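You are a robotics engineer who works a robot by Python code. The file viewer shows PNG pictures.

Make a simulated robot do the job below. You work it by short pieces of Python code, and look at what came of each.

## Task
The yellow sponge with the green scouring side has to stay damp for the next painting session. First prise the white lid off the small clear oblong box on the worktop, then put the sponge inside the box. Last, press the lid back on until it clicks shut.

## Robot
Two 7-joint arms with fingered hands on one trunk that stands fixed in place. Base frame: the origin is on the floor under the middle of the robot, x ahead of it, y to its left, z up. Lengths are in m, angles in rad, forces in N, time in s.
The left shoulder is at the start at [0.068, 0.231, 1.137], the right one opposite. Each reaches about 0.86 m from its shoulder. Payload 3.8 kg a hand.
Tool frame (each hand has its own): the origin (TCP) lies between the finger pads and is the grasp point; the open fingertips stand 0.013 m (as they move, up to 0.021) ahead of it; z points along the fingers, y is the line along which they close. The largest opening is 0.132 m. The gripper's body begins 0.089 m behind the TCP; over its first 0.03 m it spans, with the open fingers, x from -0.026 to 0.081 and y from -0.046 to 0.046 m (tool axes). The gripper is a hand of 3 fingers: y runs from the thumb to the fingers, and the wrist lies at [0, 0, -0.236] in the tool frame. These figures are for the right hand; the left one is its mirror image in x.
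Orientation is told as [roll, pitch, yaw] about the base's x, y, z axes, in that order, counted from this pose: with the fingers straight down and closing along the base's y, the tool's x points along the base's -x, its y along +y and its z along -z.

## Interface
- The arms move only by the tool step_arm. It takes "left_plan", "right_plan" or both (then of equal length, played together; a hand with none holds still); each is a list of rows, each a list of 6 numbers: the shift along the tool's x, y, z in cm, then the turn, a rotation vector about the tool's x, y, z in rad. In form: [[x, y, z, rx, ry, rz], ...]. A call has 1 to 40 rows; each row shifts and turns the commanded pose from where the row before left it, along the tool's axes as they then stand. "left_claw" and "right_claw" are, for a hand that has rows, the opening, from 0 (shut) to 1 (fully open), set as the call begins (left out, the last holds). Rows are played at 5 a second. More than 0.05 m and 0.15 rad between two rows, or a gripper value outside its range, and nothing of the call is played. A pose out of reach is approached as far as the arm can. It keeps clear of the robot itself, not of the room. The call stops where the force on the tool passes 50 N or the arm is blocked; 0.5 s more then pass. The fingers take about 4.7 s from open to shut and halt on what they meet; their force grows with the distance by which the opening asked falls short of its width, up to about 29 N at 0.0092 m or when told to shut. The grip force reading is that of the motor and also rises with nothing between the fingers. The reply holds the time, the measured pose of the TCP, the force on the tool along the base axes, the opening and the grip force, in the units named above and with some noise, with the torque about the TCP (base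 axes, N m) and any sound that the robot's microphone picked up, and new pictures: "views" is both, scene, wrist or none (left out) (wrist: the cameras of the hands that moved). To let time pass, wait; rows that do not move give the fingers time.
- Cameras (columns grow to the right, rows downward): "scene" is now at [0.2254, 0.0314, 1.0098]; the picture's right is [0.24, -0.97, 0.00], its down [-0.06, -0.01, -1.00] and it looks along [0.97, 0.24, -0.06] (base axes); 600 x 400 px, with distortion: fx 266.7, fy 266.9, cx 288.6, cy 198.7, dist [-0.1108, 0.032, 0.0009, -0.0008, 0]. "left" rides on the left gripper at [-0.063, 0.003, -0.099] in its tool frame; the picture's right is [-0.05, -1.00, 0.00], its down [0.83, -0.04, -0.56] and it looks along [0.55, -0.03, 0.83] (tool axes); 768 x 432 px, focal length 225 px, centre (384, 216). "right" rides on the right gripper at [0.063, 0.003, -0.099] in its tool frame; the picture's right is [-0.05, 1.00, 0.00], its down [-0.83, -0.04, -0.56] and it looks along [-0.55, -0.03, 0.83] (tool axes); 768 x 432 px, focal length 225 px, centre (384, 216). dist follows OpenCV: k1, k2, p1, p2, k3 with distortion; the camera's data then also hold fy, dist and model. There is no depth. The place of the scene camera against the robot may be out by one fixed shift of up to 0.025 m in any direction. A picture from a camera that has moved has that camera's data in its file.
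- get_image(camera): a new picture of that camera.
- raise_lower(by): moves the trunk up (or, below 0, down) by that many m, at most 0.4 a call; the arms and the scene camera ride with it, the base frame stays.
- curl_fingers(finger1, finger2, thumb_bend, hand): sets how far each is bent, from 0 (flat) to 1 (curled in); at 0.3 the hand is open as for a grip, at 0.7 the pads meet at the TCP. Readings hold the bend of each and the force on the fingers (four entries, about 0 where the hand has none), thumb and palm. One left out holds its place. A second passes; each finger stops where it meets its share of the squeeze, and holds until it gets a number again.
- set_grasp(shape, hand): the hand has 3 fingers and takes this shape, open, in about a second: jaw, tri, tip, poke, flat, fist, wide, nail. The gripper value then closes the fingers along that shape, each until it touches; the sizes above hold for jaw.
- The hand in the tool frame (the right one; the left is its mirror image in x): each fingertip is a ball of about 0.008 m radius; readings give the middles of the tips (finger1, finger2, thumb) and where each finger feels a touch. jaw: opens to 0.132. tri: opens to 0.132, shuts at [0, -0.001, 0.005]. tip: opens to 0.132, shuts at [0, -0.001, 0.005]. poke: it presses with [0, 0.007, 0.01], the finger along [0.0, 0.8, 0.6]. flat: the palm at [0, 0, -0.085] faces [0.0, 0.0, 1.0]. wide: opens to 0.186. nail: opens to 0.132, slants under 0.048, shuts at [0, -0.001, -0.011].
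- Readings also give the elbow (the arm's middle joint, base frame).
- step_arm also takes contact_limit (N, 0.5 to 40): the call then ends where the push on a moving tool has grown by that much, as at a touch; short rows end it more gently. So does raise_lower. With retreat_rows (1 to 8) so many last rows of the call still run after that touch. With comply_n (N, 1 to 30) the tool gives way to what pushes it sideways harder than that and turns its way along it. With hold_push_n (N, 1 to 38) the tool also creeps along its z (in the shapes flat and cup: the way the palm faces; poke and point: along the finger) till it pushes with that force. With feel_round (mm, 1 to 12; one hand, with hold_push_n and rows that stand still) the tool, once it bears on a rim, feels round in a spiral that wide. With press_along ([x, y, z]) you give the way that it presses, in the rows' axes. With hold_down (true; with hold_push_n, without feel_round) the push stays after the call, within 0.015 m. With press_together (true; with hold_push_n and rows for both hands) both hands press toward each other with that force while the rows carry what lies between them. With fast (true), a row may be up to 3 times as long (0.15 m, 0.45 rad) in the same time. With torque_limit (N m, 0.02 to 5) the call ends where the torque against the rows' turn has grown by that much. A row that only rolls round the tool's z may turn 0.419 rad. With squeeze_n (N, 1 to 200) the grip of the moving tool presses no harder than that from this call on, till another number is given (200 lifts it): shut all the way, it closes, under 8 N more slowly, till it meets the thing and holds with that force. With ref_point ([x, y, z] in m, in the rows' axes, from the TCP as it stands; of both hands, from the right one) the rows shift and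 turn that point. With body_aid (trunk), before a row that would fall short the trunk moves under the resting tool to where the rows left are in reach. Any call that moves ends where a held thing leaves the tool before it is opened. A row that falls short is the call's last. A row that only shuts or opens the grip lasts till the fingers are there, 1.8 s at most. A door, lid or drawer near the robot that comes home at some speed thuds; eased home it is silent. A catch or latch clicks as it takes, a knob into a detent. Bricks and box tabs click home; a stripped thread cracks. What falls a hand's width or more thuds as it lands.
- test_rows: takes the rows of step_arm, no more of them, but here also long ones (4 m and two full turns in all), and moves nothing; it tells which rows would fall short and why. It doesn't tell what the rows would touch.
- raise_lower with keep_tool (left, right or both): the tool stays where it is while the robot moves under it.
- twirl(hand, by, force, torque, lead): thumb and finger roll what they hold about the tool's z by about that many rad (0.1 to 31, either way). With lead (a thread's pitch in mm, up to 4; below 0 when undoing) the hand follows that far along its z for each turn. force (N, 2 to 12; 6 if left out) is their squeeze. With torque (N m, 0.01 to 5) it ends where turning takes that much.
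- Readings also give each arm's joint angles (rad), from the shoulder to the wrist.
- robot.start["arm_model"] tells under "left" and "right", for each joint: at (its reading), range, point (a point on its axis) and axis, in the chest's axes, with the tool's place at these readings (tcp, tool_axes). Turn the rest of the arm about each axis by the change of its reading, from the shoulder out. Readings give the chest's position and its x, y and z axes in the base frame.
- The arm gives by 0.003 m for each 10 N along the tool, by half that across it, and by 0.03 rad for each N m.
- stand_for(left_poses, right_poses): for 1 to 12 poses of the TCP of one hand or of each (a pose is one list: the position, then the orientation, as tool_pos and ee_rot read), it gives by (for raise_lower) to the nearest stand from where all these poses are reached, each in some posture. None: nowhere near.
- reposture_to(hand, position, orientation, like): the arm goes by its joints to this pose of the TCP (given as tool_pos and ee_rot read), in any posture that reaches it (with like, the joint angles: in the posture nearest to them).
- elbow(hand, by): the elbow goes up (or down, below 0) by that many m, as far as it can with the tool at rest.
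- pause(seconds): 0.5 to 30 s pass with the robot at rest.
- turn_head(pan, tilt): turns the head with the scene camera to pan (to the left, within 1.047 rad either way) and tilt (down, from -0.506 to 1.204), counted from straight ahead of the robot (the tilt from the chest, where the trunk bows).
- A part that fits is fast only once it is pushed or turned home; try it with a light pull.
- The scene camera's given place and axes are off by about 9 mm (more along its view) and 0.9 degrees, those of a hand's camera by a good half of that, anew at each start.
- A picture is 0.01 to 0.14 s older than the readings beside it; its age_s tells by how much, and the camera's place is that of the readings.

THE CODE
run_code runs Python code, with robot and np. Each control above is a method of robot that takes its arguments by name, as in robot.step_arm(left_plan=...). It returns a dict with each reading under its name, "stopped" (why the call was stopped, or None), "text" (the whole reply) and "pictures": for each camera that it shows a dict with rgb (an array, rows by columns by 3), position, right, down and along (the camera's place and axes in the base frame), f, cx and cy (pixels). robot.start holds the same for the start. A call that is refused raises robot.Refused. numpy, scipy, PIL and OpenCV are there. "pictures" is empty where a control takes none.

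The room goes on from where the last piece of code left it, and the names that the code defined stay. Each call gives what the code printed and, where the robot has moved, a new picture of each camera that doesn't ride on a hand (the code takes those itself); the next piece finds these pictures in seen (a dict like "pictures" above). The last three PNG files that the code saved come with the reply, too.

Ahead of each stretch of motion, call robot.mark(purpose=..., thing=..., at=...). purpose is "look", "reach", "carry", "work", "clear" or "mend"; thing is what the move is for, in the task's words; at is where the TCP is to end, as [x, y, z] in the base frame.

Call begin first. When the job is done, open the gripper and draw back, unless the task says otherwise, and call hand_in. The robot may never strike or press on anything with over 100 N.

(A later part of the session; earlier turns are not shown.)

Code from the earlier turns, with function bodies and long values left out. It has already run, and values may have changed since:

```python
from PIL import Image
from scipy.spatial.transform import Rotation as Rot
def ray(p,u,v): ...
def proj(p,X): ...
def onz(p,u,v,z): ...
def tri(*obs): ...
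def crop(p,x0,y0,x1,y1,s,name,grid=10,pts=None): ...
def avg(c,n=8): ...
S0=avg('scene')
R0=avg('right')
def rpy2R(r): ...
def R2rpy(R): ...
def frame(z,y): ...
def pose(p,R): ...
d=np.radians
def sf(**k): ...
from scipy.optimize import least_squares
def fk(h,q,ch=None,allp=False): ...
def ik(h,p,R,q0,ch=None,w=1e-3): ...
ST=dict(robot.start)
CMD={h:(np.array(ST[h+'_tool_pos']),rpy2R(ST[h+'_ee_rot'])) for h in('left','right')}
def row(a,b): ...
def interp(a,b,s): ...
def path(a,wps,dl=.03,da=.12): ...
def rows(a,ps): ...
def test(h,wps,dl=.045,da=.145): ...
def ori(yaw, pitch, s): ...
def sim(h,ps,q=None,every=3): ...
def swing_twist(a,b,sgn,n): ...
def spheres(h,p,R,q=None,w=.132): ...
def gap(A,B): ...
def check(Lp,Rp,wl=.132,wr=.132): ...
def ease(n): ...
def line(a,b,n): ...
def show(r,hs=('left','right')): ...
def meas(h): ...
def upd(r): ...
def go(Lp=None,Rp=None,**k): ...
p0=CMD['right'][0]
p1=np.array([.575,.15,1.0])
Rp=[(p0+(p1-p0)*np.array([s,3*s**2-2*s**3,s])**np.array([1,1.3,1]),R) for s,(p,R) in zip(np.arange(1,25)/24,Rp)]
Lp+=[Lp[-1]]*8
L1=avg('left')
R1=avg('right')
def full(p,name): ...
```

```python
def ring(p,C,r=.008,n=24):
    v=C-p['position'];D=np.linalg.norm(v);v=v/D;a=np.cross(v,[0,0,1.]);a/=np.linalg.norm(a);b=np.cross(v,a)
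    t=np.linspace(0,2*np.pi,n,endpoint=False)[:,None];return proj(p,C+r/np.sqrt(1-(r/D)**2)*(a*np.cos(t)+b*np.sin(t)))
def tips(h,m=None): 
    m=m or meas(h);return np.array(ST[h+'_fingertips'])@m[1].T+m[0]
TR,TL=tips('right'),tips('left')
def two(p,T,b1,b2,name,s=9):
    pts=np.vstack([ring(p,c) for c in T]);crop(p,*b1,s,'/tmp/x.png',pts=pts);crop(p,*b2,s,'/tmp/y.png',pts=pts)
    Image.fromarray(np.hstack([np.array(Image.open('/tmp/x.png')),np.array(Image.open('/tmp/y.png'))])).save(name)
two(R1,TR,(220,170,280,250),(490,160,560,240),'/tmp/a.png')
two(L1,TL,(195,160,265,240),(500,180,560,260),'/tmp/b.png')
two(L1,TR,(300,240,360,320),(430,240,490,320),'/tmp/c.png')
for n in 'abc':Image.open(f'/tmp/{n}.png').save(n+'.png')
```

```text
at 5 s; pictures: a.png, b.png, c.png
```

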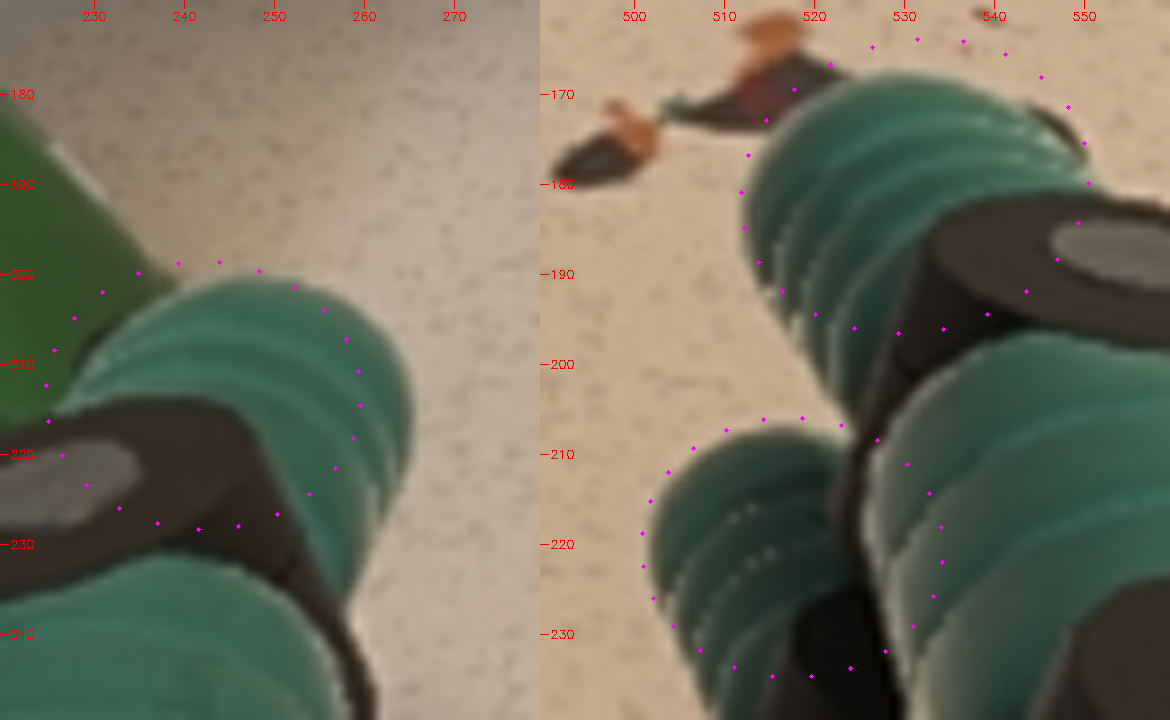

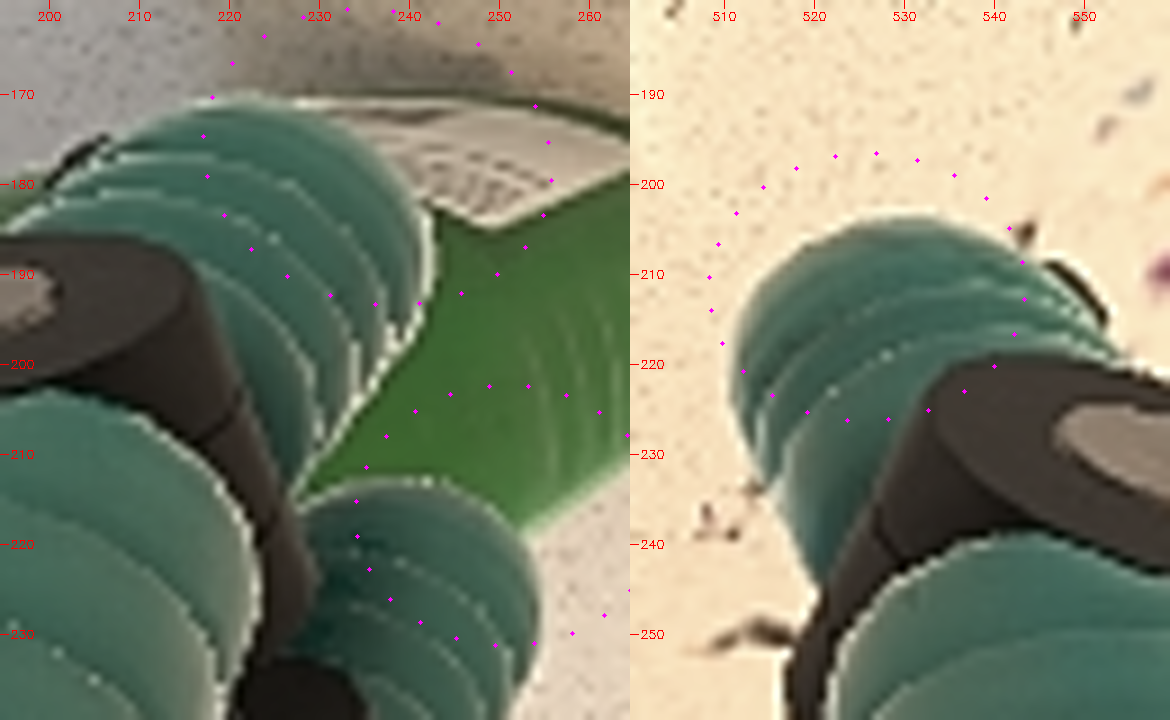

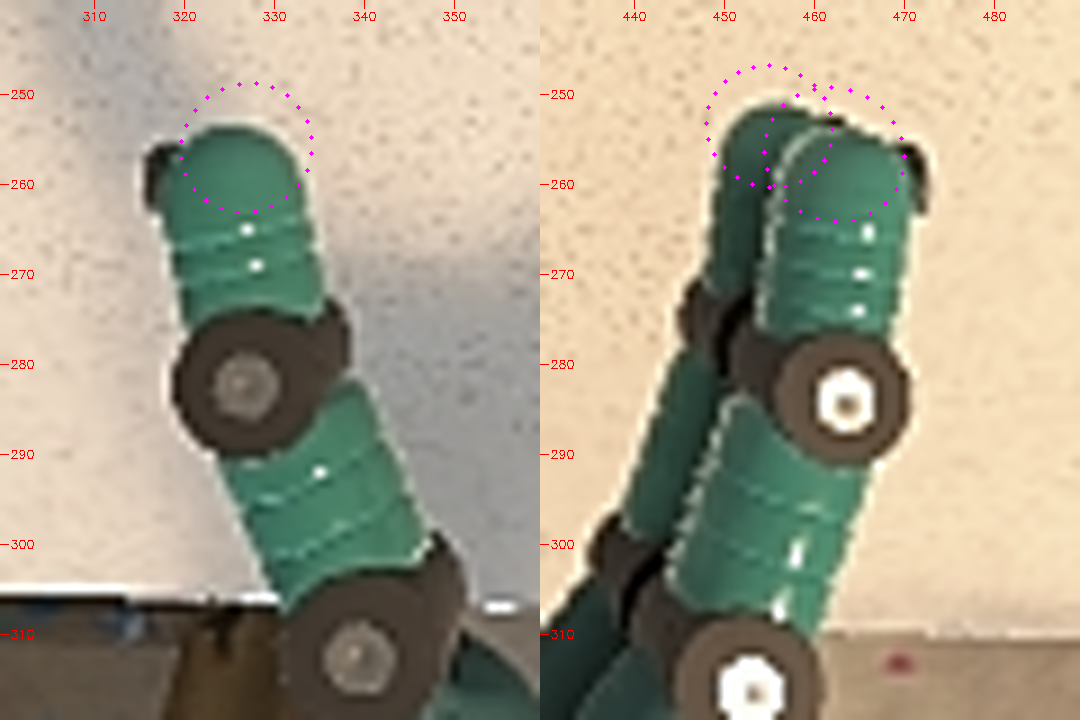

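```python
VIEWS={'S0':('scene',S0),'R0':('right',R0),'R1':('right',R1),'L1':('left',L1)}
TP=[ # table points
{'R1':(629,133.3),'L1':(627.5,111),'R0':(371.7,279.5),'S0':(441,225.9)},
{'R1':(564,137),'L1':(566.6,110.9),'R0':(401.4,277.6)},
{'R1':(575,143.2),'L1':(569.6,121.5),'R0':(398.3,274.6)},
{'R1':(596.7,140.5),'L1':(591,119),'R0':(387.8,275.8)},
{'R1':(515.3,162.8),'L1':(503.5,144),'R0':(429.8,264.4)},
{'R1':(539,161.3),'L1':(524,143.6)},
{'R1':(592,186),'L1':(544.5,173),'R0':(402.3,255.1),'S0':(406.2,232.9)},
{'R1':(494.9,115.5),'L1':(521.2,62.8),'R0':(428.6,289)},
{'R1':(509.2,85.6),'L1':(544.4,17.4)},
{'R1':(622.5,102.8),'L1':(673,51),'R0':(372.5,308)} and {'R1':(622.5,102.8),'L1':(673,51)},
{'R1':(663,227.5),'L1':(560.6,208.6),'R0':(384.5,239.3),'S0':(439.8,239.8)},
{'R1':(629,224),'L1':(543.4,205.3),'R0':(396.6,240.3)},
{'R1':(481,221.3),'L1':(453.4,199.6),'R0':(455.9,238.8)},
{'R1':(445.3,248),'L1':(425,217.2),'R0':(474.8,228.3)},
{'R1':(639.3,254.3),'R0':(399.6,229.6),'S0':(419.8,243)},
{'R1':(670,247),'R0':(386.7,232.7),'S0':(439.6,242.5)},
{'R1':(653.5,309.6),'R0':(406,212),'S0':(417.5,250.8)},
{'L1':(510,297),'R0':(397.8,170.6),'S0':(456.5,276.3)},
{'R0':(369.5,170.7),'S0':(521,279.8)},
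{'R0':(377.2,194),'S0':(481.5,262.8)},
{'R1':(664.4,348.2),'L1':(506.8,263),'R0':(409.8,201.5)},
{'R1':(495.5,177.8),'R0':(442,257.3),'S0':(350,230)},
]
FP=[{'S0':(337.5,166),'R0':(459,359.5)},{'S0':(282.7,195.5),'R0':(504.5,267.7),'R1':(389.4,151.2)},{'S0':(282.7,207.5),'R0':(500.5,260.3),'R1':(389.6,170.6)},{'S0':(255.7,195.6),'R1':(329.3,152.4)}]
SIL=[('R1',TR[2],[(240,201.6),(248,200.3),(257,203),(263,209),(265.3,216)]),('R1',TR[0],[(512.2,183),(514.5,175),(521,169.5),(529,167.7),(537,169)]),('R1',TR[1],[(501.8,221),(503.5,214),(509,208.7),(516,207)]),
('L1',TL[0],[(213,172.3),(222,170.3),(232,172.5),(240,180),(242.7,188)]),('L1',TL[1],[(232,213.6),(241,212.4),(249,215),(254,223)]),('L1',TL[2],[(510.7,221),(513,212),(520,205.6),(529,203.4),(538,205)]),
('L1',TR[2],[(325,253.4),(331,256.3),(319.5,255.5)]),('L1',TR[0],[(462,253.6),(455.5,258),(468.5,256.5)]),('L1',TR[1],[(456,251.2),(450,255)])]
CI={'scene':0,'right':1,'left':2}
def corr(p,c,E=None):
    e=(EE if E is None else E)[CI[c]];B=np.stack([p['right'],p['down'],p['along']],1);U,_,Vt=np.linalg.svd(B);B=U@Vt;q=dict(p)
    q['position']=p['position']+B@e[:3];B=B@Rot.from_rotvec(e[3:]).as_matrix();q['right'],q['down'],q['along']=B.T
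    q['cx']=p['cx']-.5;q['cy']=p['cy']-.5;return q
def ba():
    x0=np.r_[np.zeros(18),.932,np.ravel([onz(VIEWS[list(o)[0]][1],*o[list(o)[0]],.932)[:2] for o in TP]),np.ravel([tri(*[(VIEWS[k][1],*v) for k,v in o.items()])[0] for o in FP])]
    def f(x):
        E=x[:18].reshape(3,6);V={k:corr(p,c,E) for k,(c,p) in VIEWS.items()};res=[]
        X=[np.r_[a,x[18]] for a in x[19:19+2*len(TP)].reshape(-1,2)]+list(x[19+2*len(TP):].reshape(-1,3))
        for o,Xi in zip(TP+FP,X):
            for k,uv in o.items():res+=list((proj(V[k],Xi)[0]-uv)/.6)
        for k,C,pts in SIL:
            for uv in pts:
                o,dd=ray(V[k],*uv);res.append((np.linalg.norm(np.cross(C-o,dd))-.008)/.0008)
        res+=list((E/np.array([[.012]*3+[.012]*3,[.004]*3+[.007]*3,[.004]*3+[.007]*3])).ravel())
        return np.array(res)
    s=least_squares(f,x0,loss='soft_l1',x_scale=.01);print('rms',np.sqrt(np.mean(s.fun**2)),np.abs(s.fun).max(),'ztop',s.x[18]);print(s.x[:18].reshape(3,6));print(s.x[19+2*len(TP):].reshape(-1,3));return s
s=ba();EE=s.x[:18].reshape(3,6);ZT=s.x[18]
V={k:corr(p,c) for k,(c,p) in VIEWS.items()}
for z in(.985,.99,.995):
    print(z,'L',[onz(V['L1'],*uv,z)[:2] for uv in[(323,40),(328,155),(435,40),(423,155),(375,189.3)]])
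    print(z,'R',[onz(V['R1'],*uv,z)[:2] for uv in[(325,77),(309.5,123),(413.5,70),(417.3,123),(370,55.3),(360,148)]])
for z in(.958,.962):
    print(z,'spL',[onz(V['L1'],*uv,z)[:2] for uv in[(596,73),(676,32.5),(580,15),(586,68),(686.3,10)]])
    print(z,'spR',[onz(V['R1'],*uv,z)[:2] for uv in[(516.5,76),(568.5,55.5),(613,75.5),(558,99)]])
```

```text
rms 2.274202622833138 18.380344032467402 ztop 0.917063140865275
[[-0.0002  0.0116 -0.0144  0.0025 -0.0026  0.0086]
 [-0.0004 -0.0012 -0.0044 -0.     -0.0044 -0.0064]
 [ 0.0036  0.0087 -0.0013  0.0182 -0.0121 -0.0096]]
[[0.8942 0.0722 1.0414]
 [0.65   0.1482 0.978 ]
 [0.6488 0.1485 0.9575]
 [0.6495 0.1972 0.9777]]
0.985 L [array([0.7782, 0.2241]), array([0.6798, 0.2226]), array([0.7837, 0.1257]), array([0.6855, 0.1245]), array([0.6464, 0.1724])]
0.985 R [array([0.758 , 0.2185]), array([0.6786, 0.2177]), array([0.7672, 0.1252]), array([0.6759, 0.1253]), array([0.8057, 0.1741]), array([0.6457, 0.1706])]
0.99 L [array([0.7767, 0.2229]), array([0.6804, 0.2214]), array([0.7821, 0.1265]), array([0.686 , 0.1254]), array([0.6477, 0.1723])]
0.99 R [array([0.7473, 0.2152]), array([0.6713, 0.2144]), array([0.756, 0.126]), array([0.6687, 0.126 ]), array([0.7928, 0.1727]), array([0.6398, 0.1693])]
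0.995 L [array([0.7753, 0.2216]), array([0.681 , 0.2202]), array([0.7805, 0.1273]), array([0.6864, 0.1262]), array([0.6489, 0.1721])]
0.995 R [array([0.7365, 0.2119]), array([0.6639, 0.2111]), array([0.7448, 0.1267]), array([0.6614, 0.1267]), array([0.78  , 0.1713]), array([0.6338, 0.1681])]
0.958 spL [array([ 0.7739, -0.0462]), array([ 0.8113, -0.1099]), array([ 0.8194, -0.0128]), array([ 0.7776, -0.0344]), array([ 0.8286, -0.1106])]
0.958 spR [array([ 0.8044, -0.0019]), array([ 0.8535, -0.0813]), array([ 0.799 , -0.1097]), array([ 0.7529, -0.031 ])]
0.962 spL [array([ 0.7729, -0.043 ]), array([ 0.8097, -0.1057]), array([ 0.8178, -0.0102]), array([ 0.7766, -0.0314]), array([ 0.8268, -0.1065])]
0.962 spR [array([0.7961, 0.0022]), array([ 0.8438, -0.0751]), array([ 0.7909, -0.1027]), array([ 0.746 , -0.0261])]
at 5 s; pictures: none, as the robot has not moved
```

```python
i=0
for j,o in enumerate(TP+FP):
    t=[]
    for k in o:t.append((k,(s.fun[i:i+2]*.6).round(1)));i+=2
    print(j,t)
print((s.fun[i:-18]*.8).round(1))
for k,(c,p) in VIEWS.items():print(k,{a:b for a,b in p.items() if a!='rgb'})
```

```text
0 [('R1', array([-0.1,  0.2])), ('L1', array([-0., -0.])), ('R0', array([-0.4,  0.1])), ('S0', array([-0. ,  0.1]))]
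1 [('R1', array([ 0.1, -0.3])), ('L1', array([-0.3,  0. ])), ('R0', array([-0.3,  0. ]))]
2 [('R1', array([ 0.1, -0.2])), ('L1', array([-0.3, -0.1])), ('R0', array([-0.4, -0.1]))]
3 [('R1', array([ 0. , -0.1])), ('L1', array([-0.2,  0.1])), ('R0', array([-0.3,  0.2]))]
4 [('R1', array([ 0.1, -0.1])), ('L1', array([-0.3,  0. ])), ('R0', array([-0.2,  0.1]))]
5 [('R1', array([ 0.3, -0.2])), ('L1', array([-0.4, -0.1]))]
6 [('R1', array([-0.3,  0. ])), ('L1', array([0.3, 0.2])), ('R0', array([-0.2, -0.1])), ('S0', array([-0.,  0.]))]
7 [('R1', array([ 0.2, -0.7])), ('L1', array([-0.5,  0.1])), ('R0', array([-0.6, -0. ]))]
8 [('R1', array([-10.2,  11. ])), ('L1', array([0.8, 0. ]))]
9 [('R1', array([-0.3,  0.1])), ('L1', array([0.3, 0.2]))]
10 [('R1', array([-0.1,  0.3])), ('L1', array([ 0.1, -0.2])), ('R0', array([0.1, 0.1])), ('S0', array([ 0.1, -0.1]))]
11 [('R1', array([0. , 0.1])), ('L1', array([-0. , -0.2])), ('R0', array([ 0. , -0.1]))]
12 [('R1', array([0.1, 0.3])), ('L1', array([-0.1, -0.7])), ('R0', array([ 0. , -0.1]))]
13 [('R1', array([-0.1,  0.3])), ('L1', array([ 0.4, -1.3])), ('R0', array([ 0.1, -0.4]))]
14 [('R1', array([ 0.1, -0.1])), ('R0', array([ 0.2, -0. ])), ('S0', array([-0., -0.]))]
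15 [('R1', array([-0., -0.])), ('R0', array([ 0.1, -0.1])), ('S0', array([ 0.1, -0.1]))]
16 [('R1', array([ 0.6, -0.1])), ('R0', array([0.4, 0.2])), ('S0', array([-1.2, -0.3]))]
17 [('L1', array([ 0.3, -0.1])), ('R0', array([ 0.5, -0. ])), ('S0', array([0. , 0.1]))]
18 [('R0', array([0.3, 0.2])), ('S0', array([0.1, 0.1]))]
19 [('R0', array([0.3, 0.1])), ('S0', array([0.1, 0. ]))]
20 [('R1', array([ 0.3, -0.1])), ('L1', array([-0.3, -0.3])), ('R0', array([0.6, 0. ]))]
21 [('R1', array([ 0.1, -0. ])), ('R0', array([-0.3,  0. ])), ('S0', array([-0.6,  0.2]))]
22 [('S0', array([-0.2, -0.1])), ('R0', array([-0.2, -0. ]))]
23 [('S0', array([ 0.3, -0. ])), ('R0', array([ 0.1, -0.4])), ('R1', array([-0.1, -0.1]))]
24 [('S0', array([ 0.1, -0. ])), ('R0', array([ 0. , -0.7])), ('R1', array([-0. , -0.2]))]
25 [('S0', array([ 0.3, -0. ])), ('R1', array([-0.1,  0. ]))]
[ 0.3 -0.1 -0.5 -0.5  0.  -1.4 -0.4  0.2  0.4  0.5 -1.7 -0.7  0.4  1.
  3.  -0.7 -2.8  0.5  4.6  2.1 -1.5 -1.6  3.1  4.1 -0.8 -5.2 -3.7  0.3
 -5.3  0.2  0.5 -6.8 -0.1  0.4 -5.7 -0.9]
S0 {'position': array([0.2254, 0.0314, 1.0098]), 'right': array([ 0.2431, -0.97  ,  0.    ]), 'down': array([-0.0574, -0.0144, -0.9982]), 'along': array([ 0.9683,  0.2427, -0.0592]), 'f': 266.7, 'cx': 288.6, 'cy': 198.7, 'fy': 266.9, 'dist': array([-0.1108,  0.032 ,  0.0009, -0.0008,  0.    ]), 'model': 'radial', 'age_s': 0.074}
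R0 {'position': array([ 0.3013, -0.0777,  1.297 ]), 'right': array([0.0522, 0.9986, 0.0021]), 'down': array([ 0.8299, -0.0447,  0.556 ]), 'along': array([ 0.5553, -0.0272, -0.8312]), 'f': 225.4, 'cx': 384.0, 'cy': 216.0, 'age_s': 0.091}
R1 {'position': array([0.5091, 0.1417, 1.0966]), 'right': array([ 0.0296, -0.9985, -0.0458]), 'down': array([-0.8368,  0.0003, -0.5475]), 'along': array([ 0.5467,  0.0545, -0.8356]), 'f': 225.4, 'cx': 384.0, 'cy': 216.0, 'age_s': 0.099}
L1 {'position': array([0.714 , 0.1693, 1.2206]), 'right': array([ 0.0527, -0.9986,  0.0097]), 'down': array([-0.9284, -0.0454,  0.3687]), 'along': array([-0.3678, -0.0285, -0.9295]), 'f': 225.4, 'cx': 384.0, 'cy': 216.0, 'age_s': 0.078}
at 5 s; pictures: none, as the robot has not moved
```

```python
del TP[8]
def corr(p,c,E=None,dv=None):
    e=(EE if E is None else E)[CI[c]].copy()
    if dv is not None:e[:6]+=dv
    B=np.stack([p['right'],p['down'],p['along']],1);U,_,Vt=np.linalg.svd(B);B=U@Vt;q=dict(p)
    q['position']=p['position']+B@e[:3];B=B@Rot.from_rotvec(e[3:6]).as_matrix();q['right'],q['down'],q['along']=B.T
    q['cx']=p['cx']-.5;q['cy']=p['cy']-.5;q['f']=p['f']*(1+e[6])
    if 'fy' in p:q['fy']=p['fy']*(1+e[6])
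    return q
def ba(sf=.005):
    nv=len(VIEWS);n0=22+6*nv
    x0=np.r_[np.zeros(21),.932,np.zeros(6*nv),np.ravel([onz(VIEWS[list(o)[0]][1],*o[list(o)[0]],.932)[:2] for o in TP]),np.ravel([tri(*[(VIEWS[k][1],*v) for k,v in o.items()])[0] for o in FP])]
    def mk(x): return {k:corr(p,c,x[:21].reshape(3,7),dv) for (k,(c,p)),dv in zip(VIEWS.items(),x[22:n0].reshape(-1,6))}
    def f(x):
        E=x[:21].reshape(3,7);V=mk(x);res=[]
        X=[np.r_[a,x[21]] for a in x[n0:n0+2*len(TP)].reshape(-1,2)]+list(x[n0+2*len(TP):].reshape(-1,3))
        for o,Xi in zip(TP+FP,X):
            for k,uv in o.items():res+=list((proj(V[k],Xi)[0]-uv)/.5)
        for k,C,pts in SIL:
            for uv in pts:
                o,dd=ray(V[k],*uv);res.append((np.linalg.norm(np.cross(C-o,dd))-.008)/.0008)
        res+=list((E/np.array([[.012]*3+[.012]*3+[sf],[.004]*3+[.007]*3+[sf],[.004]*3+[.007]*3+[sf]])).ravel())
        res+=list((x[22:n0].reshape(-1,6)/np.array([.0007]*3+[.002]*3)).ravel())
        return np.array(res)
    s=least_squares(f,x0,x_scale=.01);print('rms',np.sqrt(np.mean(s.fun**2)),np.abs(s.fun).max(),'ztop',s.x[21],np.sqrt(np.linalg.inv(s.jac.T@s.jac)[21,21]));print(s.x[:21].reshape(3,7));print(s.x[22:n0].reshape(-1,6));print(s.x[n0+2*len(TP):].reshape(-1,3));return s,mk(s.x)
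s,V=ba(.0005);s,V=ba();EE=s.x[:21].reshape(3,7);ZT=s.x[21]
for z in(.985,.99):
    print(z,'L',[onz(V['L1'],*uv,z)[:2] for uv in[(323,40),(328,155),(435,40),(423,155),(375,189.3)]])
    print(z,'R',[onz(V['R1'],*uv,z)[:2] for uv in[(325,77),(309.5,123),(413.5,70),(417.3,123),(370,55.3),(360,148)]])
for z in(.954,.958):
    print(z,'spL',[onz(V['L1'],*uv,z)[:2] for uv in[(596,73),(676,32.5),(580,15),(586,68),(686.3,10)]])
    print(z,'spR',[onz(V['R1'],*uv,z)[:2] for uv in[(516.5,76),(568.5,55.5),(613,75.5),(558,99)]])
```

```text
rms 0.4914651712688669 1.897589893452414 ztop 0.9116187016541054 0.0007707016429449478
[[-0.0009  0.0165 -0.0135  0.0029  0.0007  0.0104  0.    ]
 [ 0.0006 -0.0022 -0.0019 -0.0004 -0.0086  0.0011  0.0001]
 [ 0.0022 -0.0053  0.0061 -0.0017 -0.0033  0.007  -0.    ]]
[[-0.      0.0001 -0.      0.0001  0.      0.0003]
 [ 0.0003 -0.0005  0.0002  0.0024  0.0007 -0.0006]
 [-0.0003  0.0005 -0.0003 -0.0024 -0.0014  0.0006]
 [ 0.0001 -0.0002  0.0002 -0.0001 -0.0003  0.0006]]
[[0.8975 0.0702 1.0364]
 [0.6543 0.1484 0.973 ]
 [0.653  0.1488 0.9523]
 [0.6548 0.1987 0.9727]]
rms 0.48412230845563436 1.7963172967989753 ztop 0.9117944518826998 0.0008005016988539221
[[-0.001   0.0164 -0.0134  0.0025  0.0009  0.0101  0.0018]
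 [ 0.0005 -0.0021 -0.0025 -0.0001 -0.008   0.001   0.0041]
 [ 0.0024 -0.0054  0.0064 -0.0021 -0.0041  0.0068 -0.001 ]]
[[-0.      0.0001 -0.      0.0001  0.      0.0003]
 [ 0.0003 -0.0005  0.      0.0019  0.0009 -0.0006]
 [-0.0003  0.0004 -0.0001 -0.0019 -0.0016  0.0007]
 [ 0.0001 -0.0002  0.0002 -0.0002 -0.0003  0.0006]]
[[0.897  0.0704 1.0362]
 [0.6544 0.1484 0.973 ]
 [0.653  0.1488 0.9523]
 [0.6548 0.1986 0.9727]]
0.985 L [array([0.7805, 0.218 ]), array([0.6878, 0.2182]), array([0.7848, 0.1252]), array([0.6918, 0.125 ]), array([0.6551, 0.1711])]
0.985 R [array([0.7554, 0.2167]), array([0.6778, 0.2164]), array([0.7623, 0.1252]), array([0.6737, 0.1255]), array([0.8006, 0.1727]), array([0.6449, 0.1701])]
0.99 L [array([0.7791, 0.2168]), array([0.6884, 0.2171]), array([0.7833, 0.1261]), array([0.6924, 0.1259]), array([0.6565, 0.171 ])]
0.99 R [array([0.7447, 0.2135]), array([0.6705, 0.2131]), array([0.7512, 0.1259]), array([0.6665, 0.1262]), array([0.7879, 0.1714]), array([0.639 , 0.1688])]
0.954 spL [array([ 0.7748, -0.044 ]), array([ 0.8104, -0.1068]), array([ 0.819 , -0.0111]), array([ 0.7785, -0.0324]), array([ 0.8272, -0.1074])]
0.954 spR [array([ 0.805, -0.002]), array([ 0.8516, -0.0802]), array([ 0.7974, -0.1082]), array([ 0.7533, -0.0309])]
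0.958 spL [array([ 0.7739, -0.0408]), array([ 0.809 , -0.1026]), array([ 0.8174, -0.0084]), array([ 0.7775, -0.0293]), array([ 0.8255, -0.1032])]
0.958 spR [array([0.7969, 0.0019]), array([ 0.8422, -0.0741]), array([ 0.7895, -0.1013]), array([ 0.7466, -0.0262])]
at 5 s; pictures: none, as the robot has not moved
```

```python
def onx(p,u,v,x):
    o,dd=ray(p,u,v);return o+dd*(x-o[0])/dd[0]
print('lid top/bottom',onx(V['S0'],288,192.3,.659),onx(V['S0'],288,202,.657),'box bottom',onx(V['S0'],280,230,.67))
for z in(.977,):
    print(z,'L',[onz(V['L1'],*uv,z)[:2] for uv in[(323,40),(328,155),(435,40),(423,155),(375,189.3)]])
    print(z,'R',[onz(V['R1'],*uv,z)[:2] for uv in[(325,77),(309.5,123),(413.5,70),(417.3,123),(370,55.3),(360,148)]],onz(V['R0'],500,316,z))
for z in(.942,.945):
    print(z,'spL',[onz(V['L1'],*uv,z)[:2] for uv in[(596,73),(676,32.5),(580,15),(586,68),(686.3,10)]])
    print(z,'spR',[onz(V['R1'],*uv,z)[:2] for uv in[(516.5,76),(568.5,55.5),(613,75.5),(558,99)]])
    print(z,'spR0',[onz(V['R0'],*uv,z)[:2] for uv in[(419.3,308.5),(389,319.7),(376.5,307.3),(408,294)]])
print('box bottom R1',[onz(V['R1'],*uv,ZT) for uv in[(370,188.3),(349,187),(397,180)]])
def rrect(c,L,W,r,z,yaw=0,n=6,m=5):
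    P=[]
    for k,(sx,sy) in enumerate(((1,1),(-1,1),(-1,-1),(1,-1))):
        for t in np.linspace(k*np.pi/2,(k+1)*np.pi/2,n):P.append([sx*(L/2-r)+r*np.cos(t),sy*(W/2-r)+r*np.sin(t)])
    for t in np.linspace(-1,1,m+2)[1:-1]:P+=[[t*(L/2-r),W/2],[t*(L/2-r),-W/2],[L/2,t*(W/2-r)],[-L/2,t*(W/2-r)]]
    P=np.array(P)@Rot.from_euler('z',d(yaw)).as_matrix()[:2,:2].T+c[:2];return np.c_[P,np.full(len(P),z)]
BC=np.array([.7365,.1725])
M=np.vstack([rrect(BC,.163,.097,.024,.977,1),rrect(BC,.163,.097,.024,.962,1),rrect(BC,.132,.068,.016,ZT+.003,1),rrect(BC,.142,.078,.018,.958,1)])
crop(S0,235,175,325,245,12,'a.png',pts=proj(V['S0'],M));crop(R1,295,45,430,200,7,'b.png',pts=proj(V['R1'],M));crop(R0,465,235,535,325,10,'c.png',pts=proj(V['R0'],M))
```

```text
lid top/bottom [0.659  0.1408 0.9782] [0.657  0.1405 0.9616] box bottom [0.67   0.1591 0.91  ]
0.977 L [array([0.7827, 0.2198]), array([0.6868, 0.22  ]), array([0.7872, 0.1237]), array([0.6909, 0.1235]), array([0.6529, 0.1713])]
0.977 R [array([0.7726, 0.222 ]), array([0.6896, 0.2216]), array([0.7799, 0.1241]), array([0.6852, 0.1244]), array([0.821 , 0.1749]), array([0.6544, 0.1721])] [0.8169 0.1741 0.977 ]
0.942 spL [array([ 0.7774, -0.0538]), array([ 0.8148, -0.1195]), array([ 0.8238, -0.0194]), array([ 0.7813, -0.0417]), array([ 0.8323, -0.1202])]
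0.942 spR [array([ 0.8294, -0.0138]), array([ 0.8799, -0.0985]), array([ 0.8212, -0.1288]), array([ 0.7734, -0.0451])]
0.942 spR0 [array([ 0.8293, -0.0148]), array([ 0.8757, -0.0956]), array([ 0.8185, -0.1255]), array([ 0.7688, -0.0443])]
0.945 spL [array([ 0.7768, -0.0514]), array([ 0.8137, -0.1163]), array([ 0.8226, -0.0173]), array([ 0.7806, -0.0394]), array([ 0.8311, -0.117 ])]
0.945 spR [array([ 0.8233, -0.0109]), array([ 0.8728, -0.0939]), array([ 0.8153, -0.1236]), array([ 0.7684, -0.0415])]
0.945 spR0 [array([ 0.8248, -0.0153]), array([ 0.8708, -0.0954]), array([ 0.8141, -0.1251]), array([ 0.7648, -0.0446])]
box bottom R1 [array([0.6666, 0.1716, 0.9118]), array([0.6687, 0.1948, 0.9118]), array([0.678 , 0.1424, 0.9118])]
at 5 s; pictures: a.png, b.png, c.png
```

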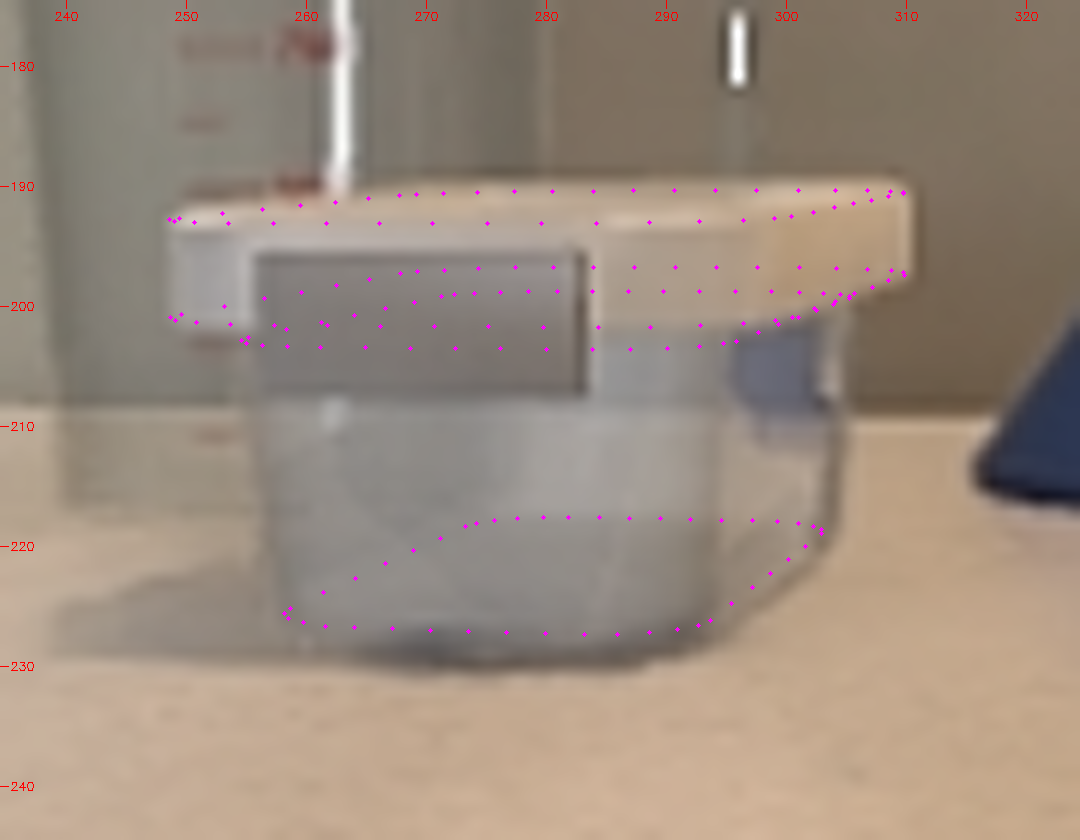

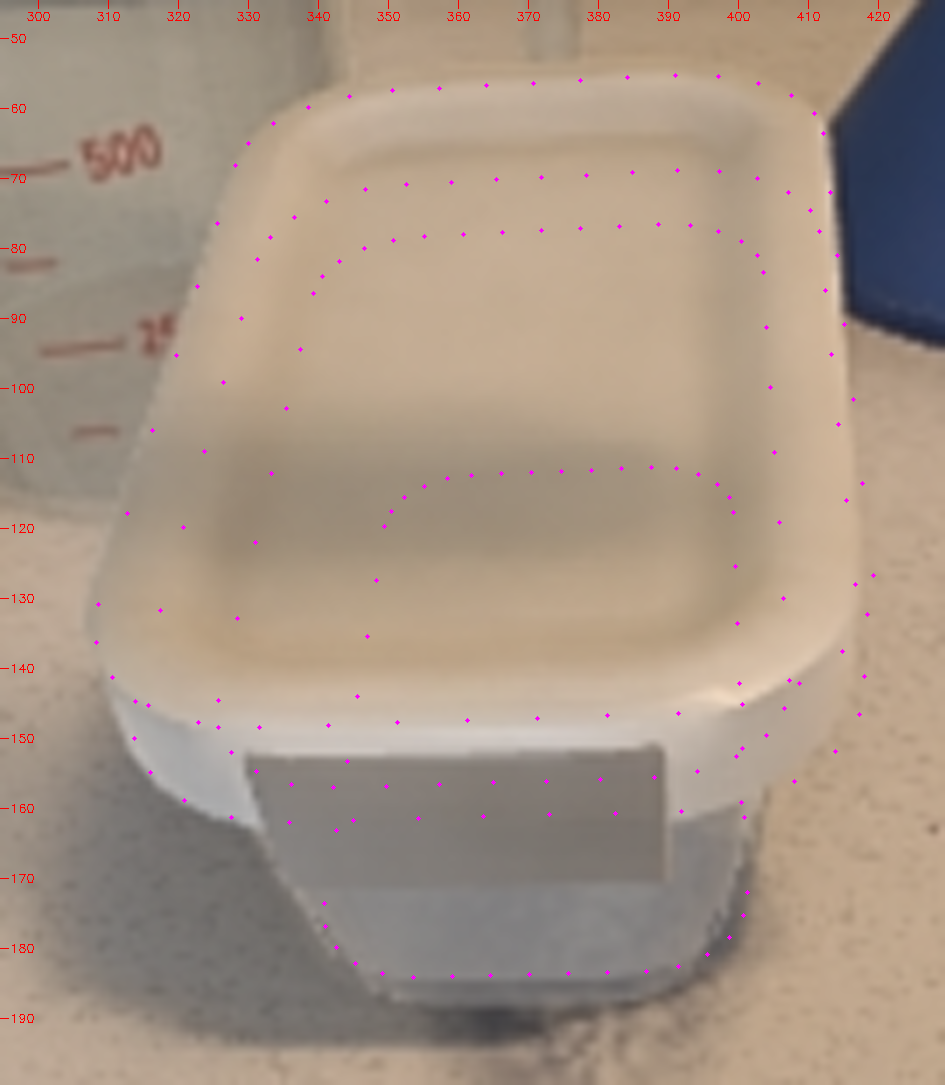

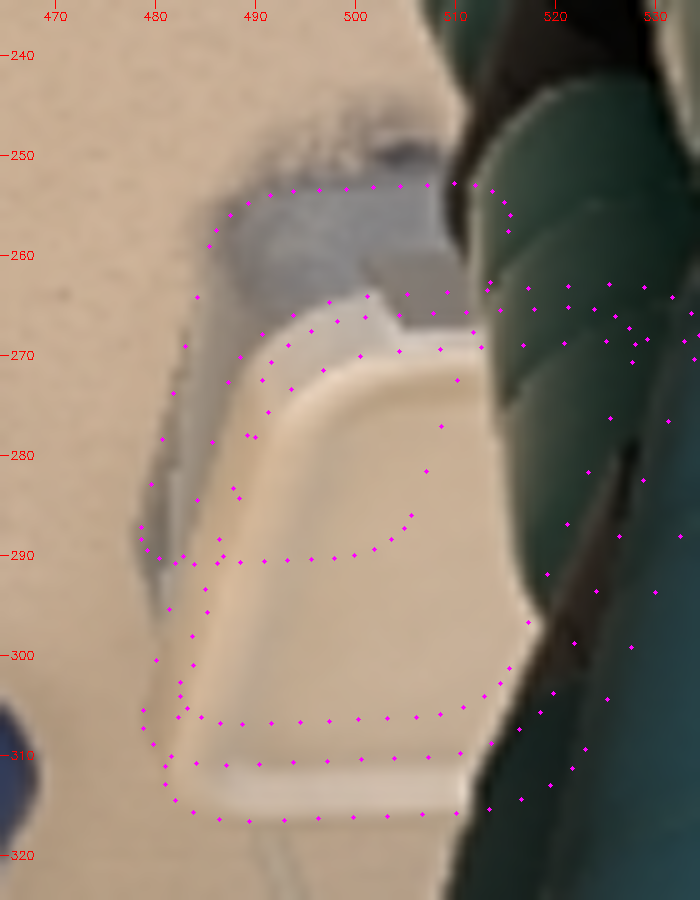

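```python
bt=tri((V['S0'],177,136),(V['R0'],671,303))[0];print('bottle',bt,tri((V['S0'],150,116),(V['R0'],750,332))[0],onx(V['S0'],177,107,bt[0]),onx(V['S0'],198,128,bt[0]))
jg=tri((V['L1'],298,20),(V['R1'],311.8,66.5))[0];print('jug 500',jg,onx(V['S0'],258,157,jg[0]+.04),onx(V['S0'],296,175,jg[0]+.05),onx(V['R1'],373.5,45,jg[0]+.05))
OBS={'bottle':np.array([[bt[0],bt[1],z,.04] for z in np.arange(.93,1.11,.02)]+[[bt[0],bt[1]+y,1.115,.025] for y in(-.02,.01,.05)]),
'jug':np.array([[jg[0]+.045,jg[1]+.02,z,.06] for z in np.arange(.93,1.05,.02)]+[[jg[0]+.05,.19,z,.015] for z in np.arange(.95,1.06,.02)]),
'funnel':np.array([[.896,.07,.912,.054],[.896,.07,.96,.022],[.896,.07,.99,.01],[.896,.07,1.03,.01]])}
def check(Lp,Rp,wl=.132,wr=.132):
    ql,qr=np.array(ST['left_joint angles']),np.array(ST['right_joint angles']);n=len(Lp or Rp);o=[]
    for i in range(n):
        a=Lp[i] if Lp else CMD['left'];b=Rp[i] if Rp else CMD['right']
        ql,_=ik('left',*a,ql);qr,_=ik('right',*b,qr);A=spheres('left',*a,ql,wl);B=spheres('right',*b,qr,wr);C=np.r_[A,B]
        o.append([gap(A,B)]+[gap(C,v) for v in OBS.values()]+[(C[:,2]-C[:,3]).min()-ZT])
    o=np.array(o);print('gaps hands,bottle,jug,funnel,top',o.min(0),o.argmin(0))
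    print('L',ql,fk('left',ql,allp=True)[2][[3,5]]);print('R',qr,fk('right',qr,allp=True)[2][[3,5]])
    k={}
    if Lp:k['left_plan']=rows(CMD['left'],Lp)
    if Rp:k['right_plan']=rows(CMD['right'],Rp)
    print(robot.test_rows(**k)['text'])
def bez(a,mids,b,n,rot_end=1.):
    P=[np.array(x,float) for x in [a[0]]+list(mids)+[b[0]]];o=[]
    for s in ease(n):
        Q=P
        while len(Q)>1:Q=[u+(v-u)*s for u,v in zip(Q,Q[1:])]
        o.append((Q[0],interp(a,b,min(1,s/rot_end))[1]))
    return o
Rp=bez(CMD['right'],[[.61,.1725,.95]],([.675,.1725,.944],ori(0,13,-1)),9)
Lp=bez(CMD['left'],[[.71,.1725,1.07]],([.713,.1725,1.012],ori(0,77,1)),9)
check(Lp,Rp,.12,.115)
Rp2=line(Rp[-1],(np.array([.686,.1725,.9375]),ori(0,12,-1)),4);Lp2=line(Lp[-1],(np.array([.713,.1725,.979]),ori(0,77,1)),4)
check(Lp+Lp2,Rp+Rp2,.12,.115)
```

```text
bottle [0.6244 0.3398 1.0829] [0.6303 0.4043 1.1263] [0.6244 0.3367 1.134 ] [0.6244 0.2933 1.0926]
jug 500 [0.7948 0.2402 0.9786] [0.8348 0.26   1.0592] [0.8448 0.1668 1.0135] [0.8448 0.1719 0.9788]
gaps hands,bottle,jug,funnel,top [0.0374 0.0503 0.0437 0.1421 0.0074] [8 7 8 8 8]
L [ 2.1529  0.7263 -1.5362  0.7472 -1.3831  1.4634 -1.0886] [[0.3848 0.2842 1.2059]
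 [0.6598 0.1725 1.2423]]
R [ 1.6055 -0.0249 -1.0401  1.0621 -0.3025 -1.3375  3.0013] [[ 0.3438 -0.1089  0.9887]
 [ 0.4447  0.1725  0.9972]]
every row is in reach
left fingertips at the last pose, as now bent (base frame): [[0.726, 0.247, 1.01], [0.703, 0.247, 1.004], [0.714, 0.098, 1.008]]
right fingertips at the last pose, as now bent (base frame): [[0.682, 0.098, 0.954], [0.676, 0.098, 0.931], [0.678, 0.247, 0.943]]
gaps hands,bottle,jug,funnel,top [0.0093 0.0503 0.0437 0.1293 0.0009] [12  7  8 12 12]
L [ 2.1045  0.7415 -1.5456  0.8093 -1.3973  1.4042 -1.0528] [[0.3866 0.2929 1.1917]
 [0.6598 0.1725 1.2093]]
R [ 1.5853 -0.0544 -0.9997  0.9906 -0.3709 -1.2739  3.002 ] [[ 0.3379 -0.1028  0.9829]
 [ 0.4548  0.1725  0.9866]]
every row is in reach
left fingertips at the last pose, as now bent (base frame): [[0.726, 0.247, 0.977], [0.703, 0.247, 0.972], [0.714, 0.098, 0.975]]
right fingertips at the last pose, as now bent (base frame): [[0.693, 0.098, 0.948], [0.688, 0.098, 0.924], [0.689, 0.247, 0.936]]
at 5 s; pictures: scene
```

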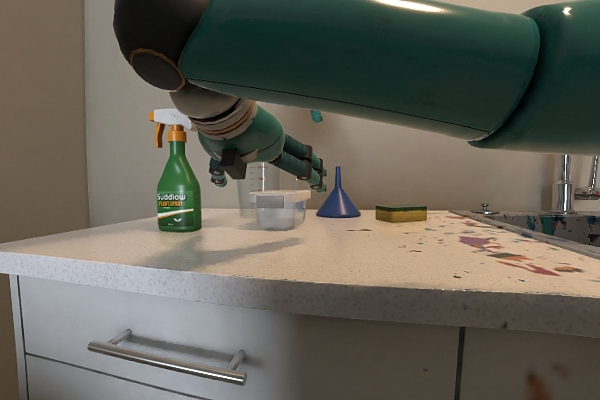

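```python
robot.mark(purpose='reach',thing='clear box (right hand) and white lid (left hand)',at=[.686,.1725,.9375])
r=go(Lp,Rp,left_claw=.88,right_claw=.82)
L2=avg('left');R2=avg('right');S2=avg('scene');TR2,TL2=tips('right'),tips('left')
full(L2,'a.png');full(R2,'b.png');crop(S2,100,120,360,280,5,'c.png',grid=20)
```

```text
t 7.5 stopped None []
left {'tool_pos': [0.7127, 0.1741, 1.0119], 'ee_rot': [0.006, -0.222, 0.002], 'contact_force': [-0.4, 0.3, 0.1], 'moment': [0.01, -0.02, 0.0], 'gripper_width': 0.1154, 'finger_force': 0.1, 'shape': 'jaw', 'bend': [0.35, 0.35, 0.35], 'finger forces': [0.0, 0.1, 0.1, 0.0, 0.0, 0.0], 'fingertips': [[-0.0119, 0.065, 0.0062], [0.0118, 0.0649, 0.0054], [-0.0002, -0.0674, 0.0033]], 'joint angles': [2.154, 0.719, -1.538, 0.735, -1.384, 1.47, -1.093], 'elbow': [0.3857, 0.2846, 1.2074], "joints allow a turn about the tool's z of": [1.92, -4.189]}
right {'tool_pos': [0.6754, 0.1718, 0.943], 'ee_rot': [0.001, 1.342, -3.141], 'contact_force': [0.4, -0.7, -0.1], 'moment': [-0.02, 0.01, 0.01], 'gripper_width': 0.1064, 'finger_force': 0.1, 'shape': 'jaw', 'bend': [0.37, 0.37, 0.38], 'finger forces': [0.1, 0.1, 0.0, 0.0, 0.0, 0.0], 'fingertips': [[0.0126, 0.0619, 0.0049], [-0.0118, 0.0625, 0.0059], [-0.0002, -0.0626, 0.0039]], 'joint angles': [1.494, -0.094, -0.848, 1.07, -0.487, -1.286, 2.866], 'elbow': [0.3248, -0.0997, 0.9605], "joints allow a turn about the tool's z of": [0.349, -6.283]}
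at 8 s; pictures: scene, a.png, b.png, c.png
```

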